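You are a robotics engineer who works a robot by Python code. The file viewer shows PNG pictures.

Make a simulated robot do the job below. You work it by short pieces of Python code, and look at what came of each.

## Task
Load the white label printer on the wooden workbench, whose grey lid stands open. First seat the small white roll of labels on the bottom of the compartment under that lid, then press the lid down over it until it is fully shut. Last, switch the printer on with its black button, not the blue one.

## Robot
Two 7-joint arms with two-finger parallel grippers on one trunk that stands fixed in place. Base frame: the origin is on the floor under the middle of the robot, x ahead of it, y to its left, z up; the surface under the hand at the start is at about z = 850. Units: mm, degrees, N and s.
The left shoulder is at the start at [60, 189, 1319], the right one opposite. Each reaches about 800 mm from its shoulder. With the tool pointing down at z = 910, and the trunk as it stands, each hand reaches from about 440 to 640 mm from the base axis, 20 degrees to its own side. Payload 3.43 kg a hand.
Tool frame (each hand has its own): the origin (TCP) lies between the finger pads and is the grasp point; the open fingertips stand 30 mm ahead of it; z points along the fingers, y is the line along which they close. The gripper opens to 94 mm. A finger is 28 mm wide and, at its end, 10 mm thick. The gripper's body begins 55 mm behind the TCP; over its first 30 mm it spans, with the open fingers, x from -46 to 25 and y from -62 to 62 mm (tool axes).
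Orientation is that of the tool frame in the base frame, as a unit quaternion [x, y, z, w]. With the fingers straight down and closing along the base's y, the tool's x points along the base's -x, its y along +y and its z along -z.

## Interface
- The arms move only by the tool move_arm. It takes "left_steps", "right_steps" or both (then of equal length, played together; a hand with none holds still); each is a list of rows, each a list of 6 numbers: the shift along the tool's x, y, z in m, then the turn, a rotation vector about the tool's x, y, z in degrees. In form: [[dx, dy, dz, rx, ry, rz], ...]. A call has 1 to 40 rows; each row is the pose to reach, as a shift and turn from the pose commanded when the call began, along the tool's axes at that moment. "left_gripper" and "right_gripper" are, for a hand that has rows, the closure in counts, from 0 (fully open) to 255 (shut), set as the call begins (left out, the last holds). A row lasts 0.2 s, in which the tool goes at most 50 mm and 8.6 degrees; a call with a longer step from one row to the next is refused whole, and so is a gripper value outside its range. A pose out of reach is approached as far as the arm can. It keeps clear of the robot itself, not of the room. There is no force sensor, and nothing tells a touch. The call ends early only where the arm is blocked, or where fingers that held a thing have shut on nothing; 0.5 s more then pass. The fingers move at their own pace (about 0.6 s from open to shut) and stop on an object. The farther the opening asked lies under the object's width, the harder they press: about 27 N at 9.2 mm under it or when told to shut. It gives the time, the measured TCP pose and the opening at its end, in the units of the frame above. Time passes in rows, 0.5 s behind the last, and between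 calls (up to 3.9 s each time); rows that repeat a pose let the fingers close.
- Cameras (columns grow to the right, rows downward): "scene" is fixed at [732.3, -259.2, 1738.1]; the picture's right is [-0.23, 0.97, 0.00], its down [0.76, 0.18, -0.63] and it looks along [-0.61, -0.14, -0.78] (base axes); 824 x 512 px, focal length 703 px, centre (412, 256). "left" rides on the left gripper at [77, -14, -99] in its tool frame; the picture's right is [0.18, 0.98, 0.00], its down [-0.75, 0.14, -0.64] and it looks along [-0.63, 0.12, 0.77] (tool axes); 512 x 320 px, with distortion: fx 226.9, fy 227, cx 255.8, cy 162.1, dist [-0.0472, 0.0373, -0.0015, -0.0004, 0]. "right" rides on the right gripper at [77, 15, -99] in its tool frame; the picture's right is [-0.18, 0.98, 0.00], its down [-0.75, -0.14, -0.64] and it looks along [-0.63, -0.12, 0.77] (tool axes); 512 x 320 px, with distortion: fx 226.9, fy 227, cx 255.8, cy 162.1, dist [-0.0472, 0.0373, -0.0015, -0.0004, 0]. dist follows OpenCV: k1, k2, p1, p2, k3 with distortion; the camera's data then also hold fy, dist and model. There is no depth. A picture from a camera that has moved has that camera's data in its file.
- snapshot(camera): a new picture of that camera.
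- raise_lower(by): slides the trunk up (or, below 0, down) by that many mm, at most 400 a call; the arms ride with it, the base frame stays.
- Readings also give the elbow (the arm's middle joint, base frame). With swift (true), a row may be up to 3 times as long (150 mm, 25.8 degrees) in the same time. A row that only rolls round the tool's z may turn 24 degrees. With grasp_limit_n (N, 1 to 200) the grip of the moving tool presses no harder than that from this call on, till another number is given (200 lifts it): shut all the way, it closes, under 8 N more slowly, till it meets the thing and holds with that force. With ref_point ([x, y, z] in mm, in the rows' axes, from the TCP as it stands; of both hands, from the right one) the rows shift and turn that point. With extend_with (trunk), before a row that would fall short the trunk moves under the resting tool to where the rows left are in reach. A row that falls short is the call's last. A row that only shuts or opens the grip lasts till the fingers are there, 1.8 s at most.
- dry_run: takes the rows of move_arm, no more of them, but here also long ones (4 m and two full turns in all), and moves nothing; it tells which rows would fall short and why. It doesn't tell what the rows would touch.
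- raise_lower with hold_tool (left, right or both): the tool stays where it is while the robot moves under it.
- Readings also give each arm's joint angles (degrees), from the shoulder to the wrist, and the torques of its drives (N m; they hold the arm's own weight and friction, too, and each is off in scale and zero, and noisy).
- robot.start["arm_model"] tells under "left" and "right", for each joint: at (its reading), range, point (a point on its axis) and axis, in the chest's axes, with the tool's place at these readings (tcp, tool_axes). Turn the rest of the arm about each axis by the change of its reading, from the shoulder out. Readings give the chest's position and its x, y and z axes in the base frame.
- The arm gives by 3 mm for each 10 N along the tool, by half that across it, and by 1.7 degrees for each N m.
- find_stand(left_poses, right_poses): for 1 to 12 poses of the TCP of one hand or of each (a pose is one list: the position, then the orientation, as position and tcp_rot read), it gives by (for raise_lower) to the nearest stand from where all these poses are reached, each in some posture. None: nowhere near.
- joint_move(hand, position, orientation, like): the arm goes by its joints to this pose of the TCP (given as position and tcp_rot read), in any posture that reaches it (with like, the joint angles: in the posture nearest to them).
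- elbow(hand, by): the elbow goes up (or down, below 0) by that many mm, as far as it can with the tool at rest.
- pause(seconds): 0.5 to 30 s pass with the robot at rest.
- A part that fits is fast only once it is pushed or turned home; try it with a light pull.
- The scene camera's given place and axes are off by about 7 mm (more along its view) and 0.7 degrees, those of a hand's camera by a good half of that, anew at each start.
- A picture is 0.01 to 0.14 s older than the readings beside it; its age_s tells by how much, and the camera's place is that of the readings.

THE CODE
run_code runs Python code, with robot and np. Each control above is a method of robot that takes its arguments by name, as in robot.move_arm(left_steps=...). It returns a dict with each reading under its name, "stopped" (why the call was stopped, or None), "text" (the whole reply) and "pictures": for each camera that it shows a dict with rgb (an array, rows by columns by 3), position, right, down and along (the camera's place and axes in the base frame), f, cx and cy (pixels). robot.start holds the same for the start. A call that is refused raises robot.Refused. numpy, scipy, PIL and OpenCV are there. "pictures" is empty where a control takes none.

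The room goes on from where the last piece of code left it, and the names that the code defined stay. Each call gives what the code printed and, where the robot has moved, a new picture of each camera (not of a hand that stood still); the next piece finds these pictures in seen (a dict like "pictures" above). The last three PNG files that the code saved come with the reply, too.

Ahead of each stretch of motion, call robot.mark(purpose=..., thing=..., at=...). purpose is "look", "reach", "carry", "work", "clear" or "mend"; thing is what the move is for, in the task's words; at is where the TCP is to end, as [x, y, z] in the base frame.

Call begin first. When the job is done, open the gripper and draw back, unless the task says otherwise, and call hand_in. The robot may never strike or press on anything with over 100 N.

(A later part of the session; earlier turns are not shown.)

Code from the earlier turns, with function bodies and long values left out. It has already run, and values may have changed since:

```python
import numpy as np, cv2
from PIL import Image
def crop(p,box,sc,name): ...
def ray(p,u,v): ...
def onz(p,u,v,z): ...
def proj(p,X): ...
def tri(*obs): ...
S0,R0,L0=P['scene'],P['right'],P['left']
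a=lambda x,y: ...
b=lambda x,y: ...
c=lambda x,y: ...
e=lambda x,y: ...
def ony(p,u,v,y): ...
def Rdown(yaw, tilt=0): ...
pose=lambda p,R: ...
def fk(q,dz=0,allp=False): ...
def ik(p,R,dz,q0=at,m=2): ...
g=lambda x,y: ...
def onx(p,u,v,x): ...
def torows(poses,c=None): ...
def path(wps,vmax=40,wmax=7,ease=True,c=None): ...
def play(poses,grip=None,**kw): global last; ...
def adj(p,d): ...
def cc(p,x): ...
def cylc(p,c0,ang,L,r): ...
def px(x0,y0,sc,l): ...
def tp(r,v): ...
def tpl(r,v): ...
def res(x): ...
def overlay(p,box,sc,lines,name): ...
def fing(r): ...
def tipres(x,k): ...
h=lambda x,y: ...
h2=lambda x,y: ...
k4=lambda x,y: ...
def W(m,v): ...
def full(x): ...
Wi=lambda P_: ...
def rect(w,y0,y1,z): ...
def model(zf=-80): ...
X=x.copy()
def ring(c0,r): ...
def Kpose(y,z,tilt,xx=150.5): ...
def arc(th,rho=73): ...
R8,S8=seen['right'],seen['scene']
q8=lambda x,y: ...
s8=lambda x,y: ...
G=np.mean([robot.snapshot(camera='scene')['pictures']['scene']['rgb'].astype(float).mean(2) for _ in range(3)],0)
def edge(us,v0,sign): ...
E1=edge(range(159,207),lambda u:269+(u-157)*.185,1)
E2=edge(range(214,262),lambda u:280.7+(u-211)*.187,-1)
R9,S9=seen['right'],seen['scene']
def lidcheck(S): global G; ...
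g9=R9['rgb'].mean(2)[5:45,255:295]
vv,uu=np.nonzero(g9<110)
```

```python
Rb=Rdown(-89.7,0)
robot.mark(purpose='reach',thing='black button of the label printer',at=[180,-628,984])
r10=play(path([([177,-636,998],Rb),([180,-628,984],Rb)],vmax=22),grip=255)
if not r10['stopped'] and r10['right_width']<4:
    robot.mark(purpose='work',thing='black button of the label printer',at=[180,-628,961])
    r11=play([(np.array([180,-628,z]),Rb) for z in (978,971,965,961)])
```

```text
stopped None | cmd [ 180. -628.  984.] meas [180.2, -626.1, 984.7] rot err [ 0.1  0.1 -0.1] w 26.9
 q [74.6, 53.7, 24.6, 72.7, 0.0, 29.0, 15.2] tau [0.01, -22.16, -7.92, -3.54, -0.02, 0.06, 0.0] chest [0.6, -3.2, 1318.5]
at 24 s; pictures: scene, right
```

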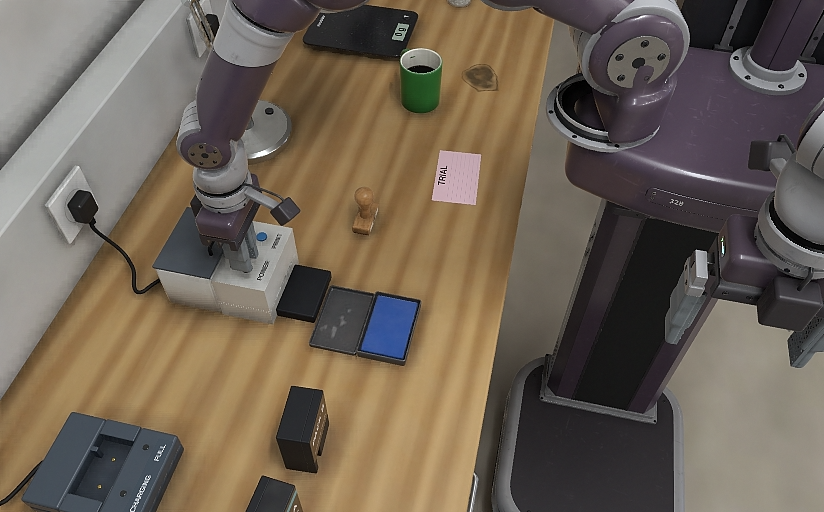

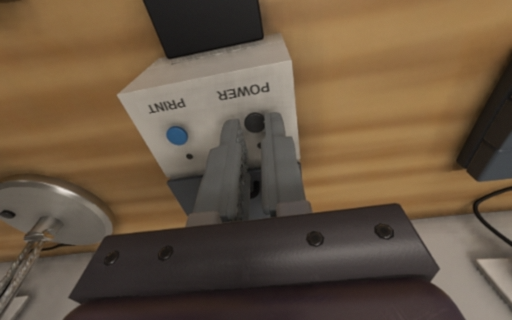

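```python
rr=robot.snapshot(camera='right');print({k:v for k,v in rr.items() if k!='pictures'})
crop(rr['pictures']['right'],(130,50,370,230),5,'a.png')
```

```text
{'stopped': None, 'text': 'taken', 'taken': ''}
at 24 s; pictures: a.png
```

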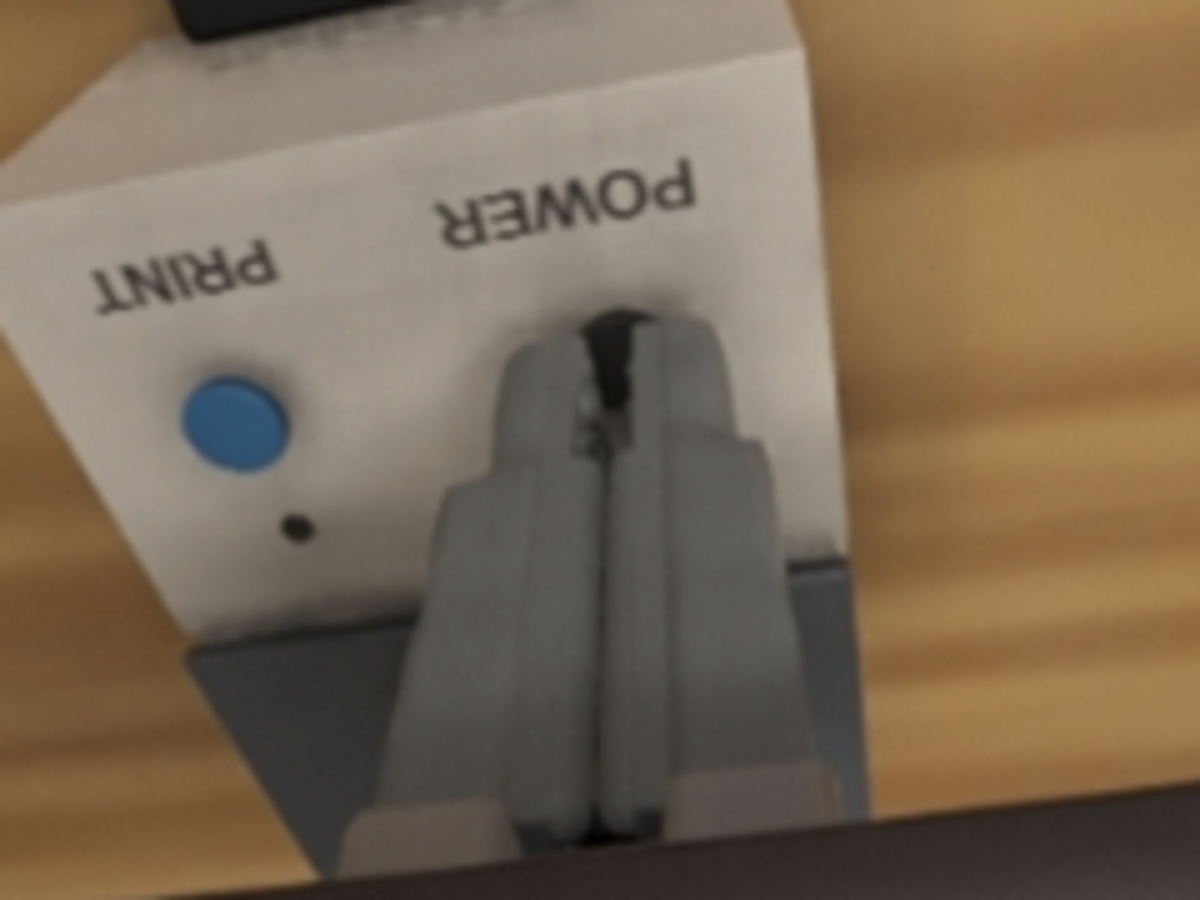

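```python
robot.mark(purpose='work',thing='black button of the label printer',at=[185,-628.5,961])
r11=play([(np.array([xx,-628.5,z]),Rb) for xx,z in ((183.5,979),(185,972),(185,965.5),(185,961))])
```

```text
stopped None | cmd [ 185.  -628.5  961. ] meas [186.5, -627.4, 968.5] rot err [-0.4  0.1  0. ] w 0.0
 q [73.9, 57.1, 24.3, 70.0, -0.2, 28.2, 16.0] tau [-0.32, -14.24, -4.8, -1.94, 0.03, -0.31, 0.03] chest [0.1, 0.5, 1318.9]
at 25 s; pictures: scene, right
```

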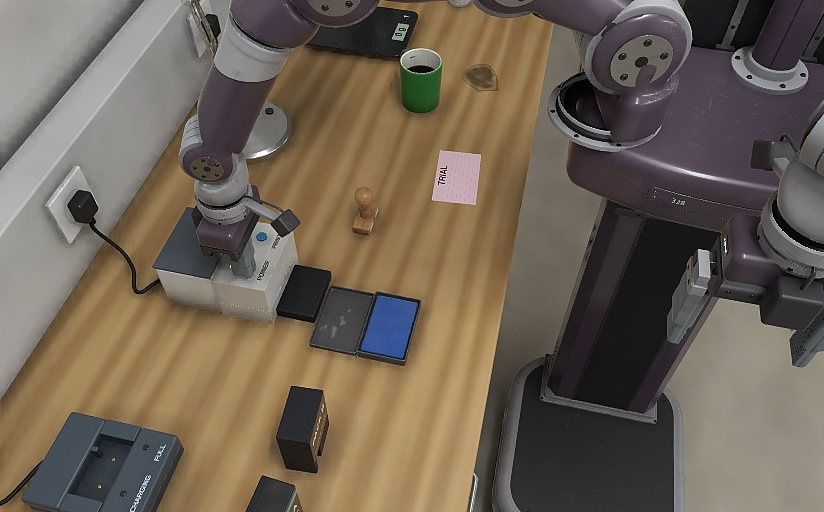

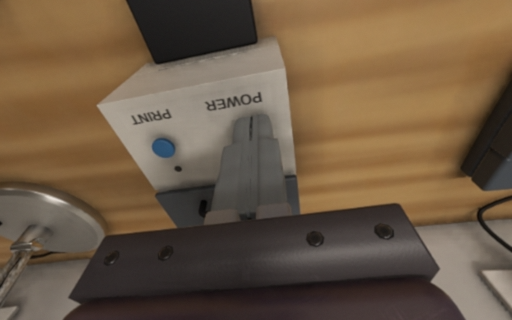

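```python
crop(seen['scene'],(200,225,290,300),14,'a.png');crop(seen['right'],(140,80,320,210),7,'b.png')
```

```text
at 25 s; pictures: a.png, b.png
```

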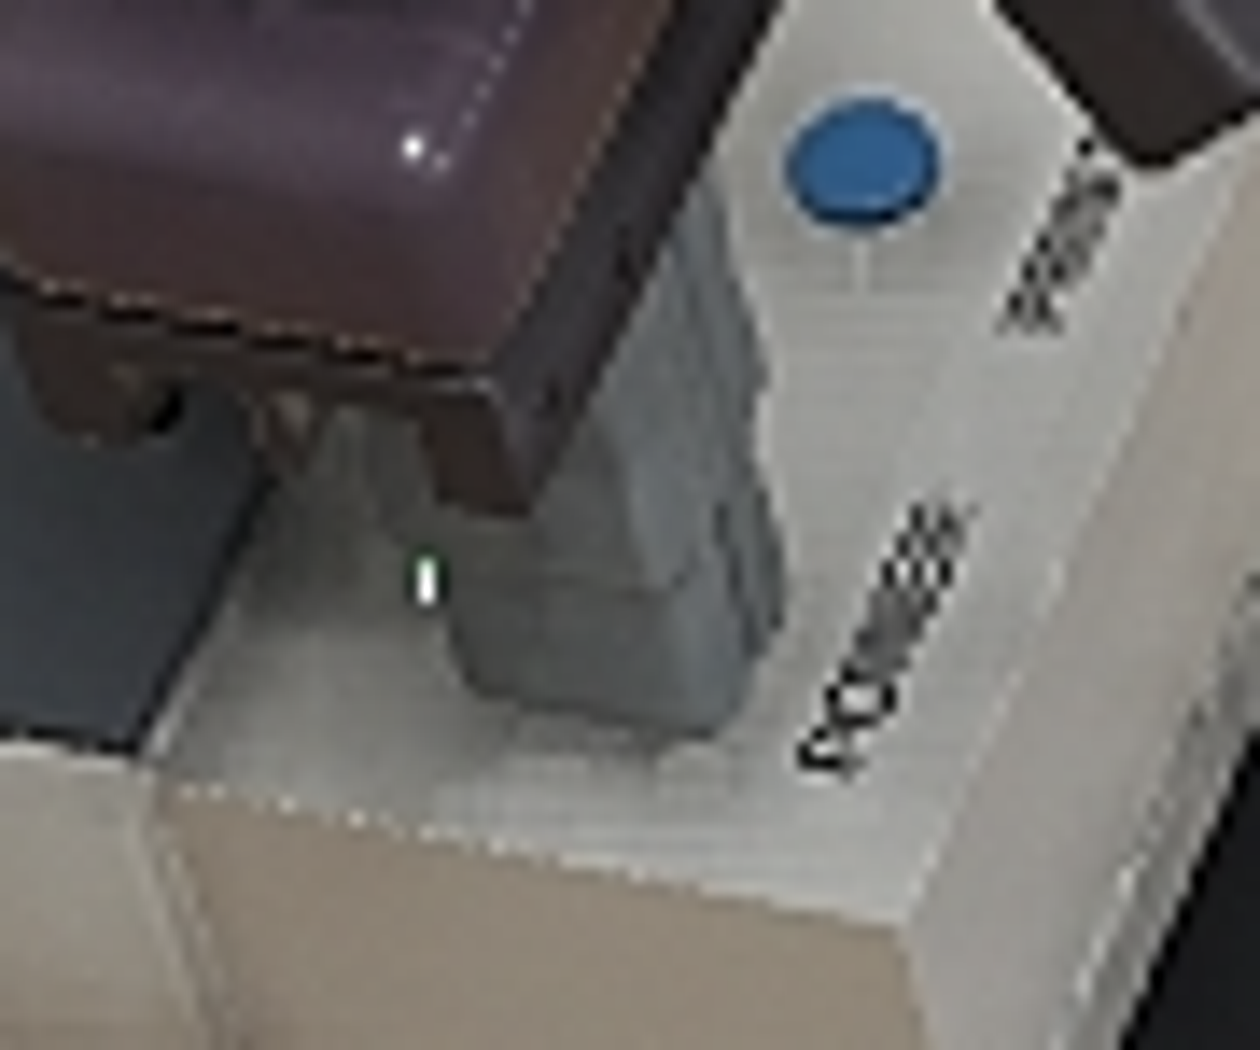

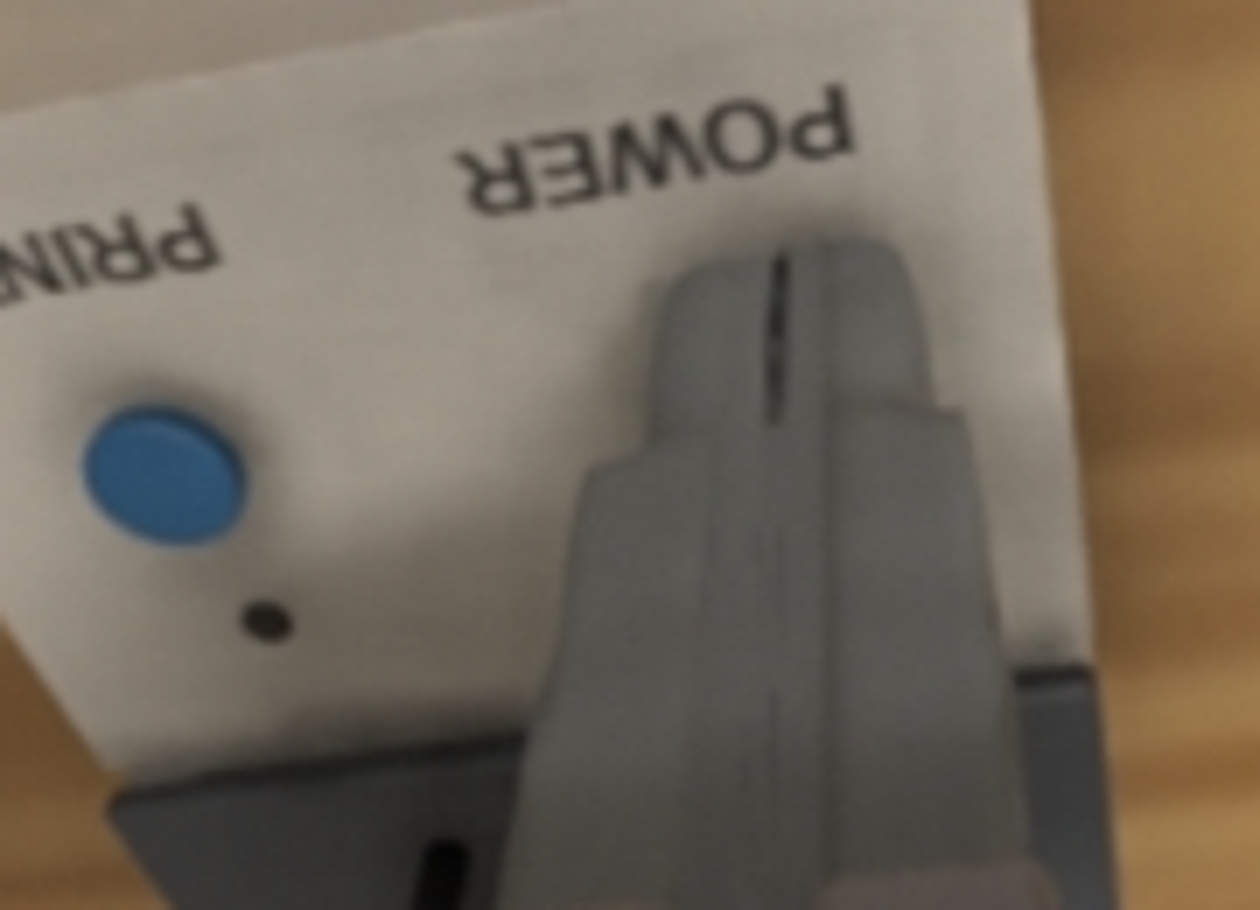

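```python
robot.mark(purpose='clear',thing='black button of the label printer',at=[190,-560,1100])
r12=play([(np.array([185,-628.5,z]),Rb) for z in (975,1000)])
r13=play(path([([186,-615,1045],Rb),([190,-560,1100],Rb)],vmax=40),grip=0,grasp_limit_n=200)
```

```text
stopped None | cmd [ 185.  -628.5 1000. ] meas [184.9, -626.9, 1001.6] rot err [-0.2 -0.   0. ] w 0.0
 q [74.1, 51.1, 24.5, 74.1, -0.1, 30.0, 15.7] tau [0.1, -21.56, -7.94, -3.75, -0.01, 0.09, -0.01] chest [0.7, -2.1, 1317.4]
stopped None | cmd [ 190. -560. 1100.] meas [190.1, -556.8, 1101.0] rot err [-0.2  0.2 -0.1] w 93.8
 q [70.5, 27.0, 27.9, 94.8, -0.3, 29.9, 19.5] tau [0.34, -17.07, -7.59, -3.73, 0.05, 0.07, -0.05] chest [0.7, -1.7, 1317.4]
at 28 s; pictures: scene, right
```

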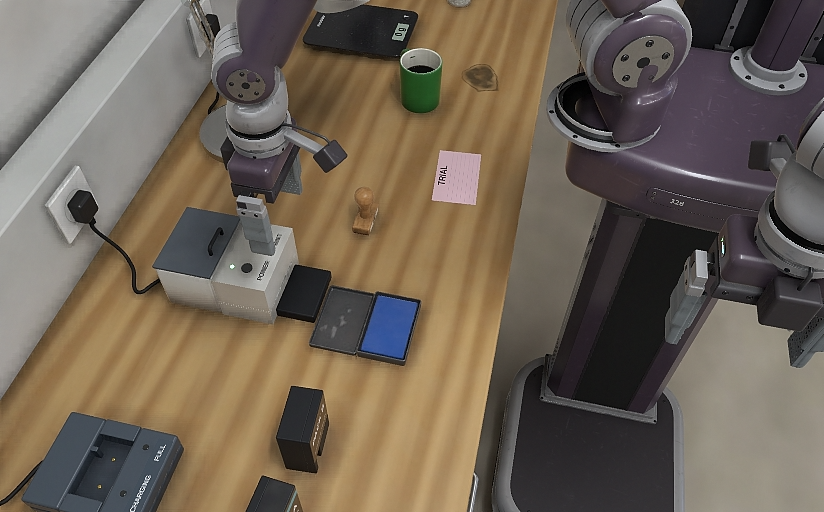

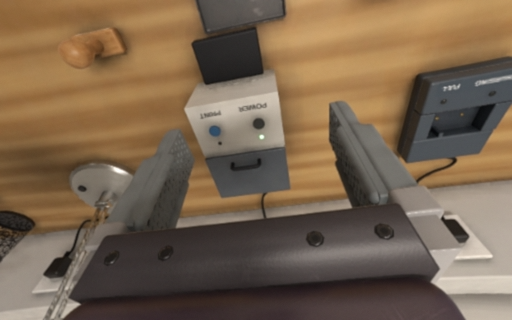

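```python
lidcheck(seen['scene'])
crop(seen['right'],(170,60,310,210),7,'a.png')
Image.fromarray(np.clip(np.abs(seen['scene']['rgb'].astype(int)-S0['rgb'])*3,0,255).astype(np.uint8)).save('b.png')
```

```text
lid edge shift px (back, front) 0.0 -0.02
at 28 s; pictures: a.png, b.png
```

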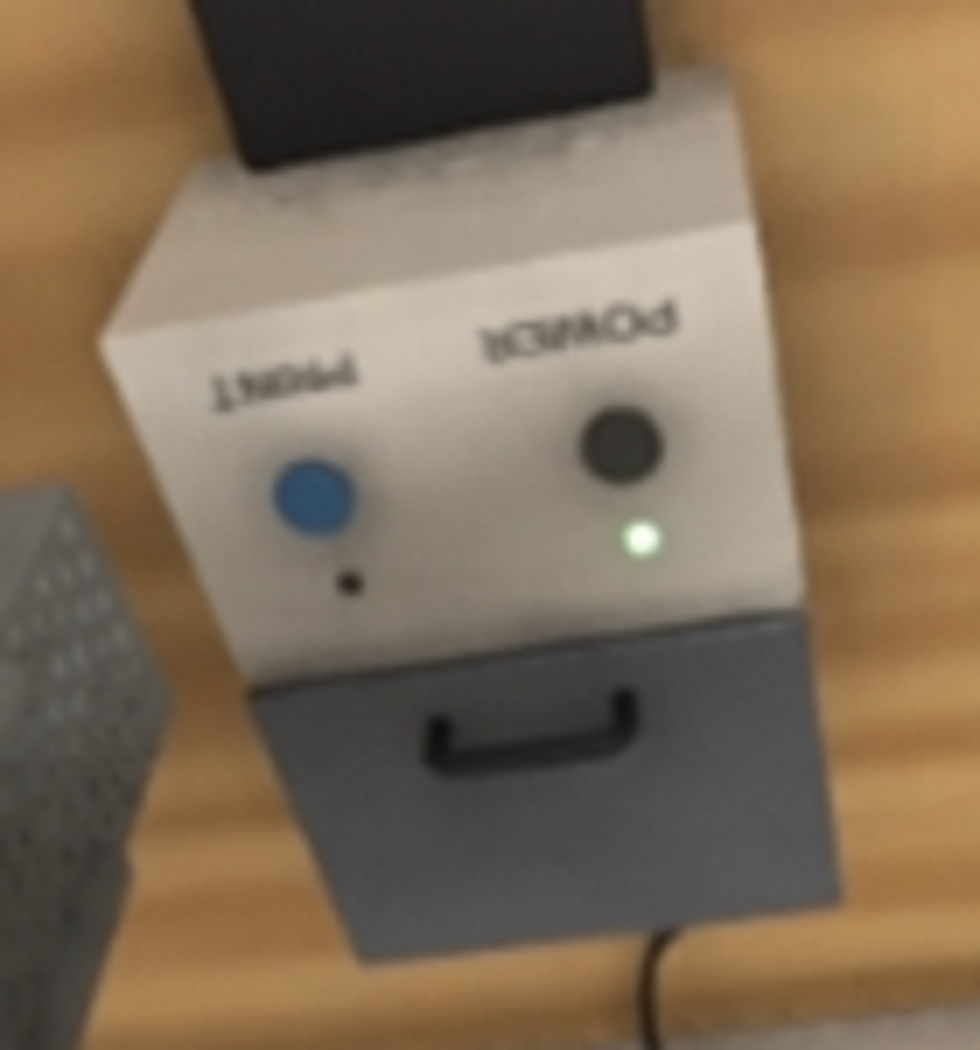

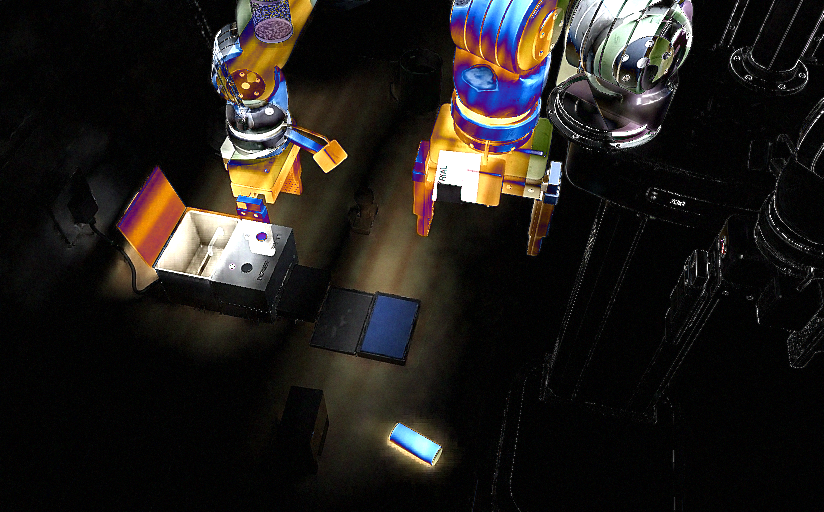

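Request:
hand_in()

```text
Handed in.
```

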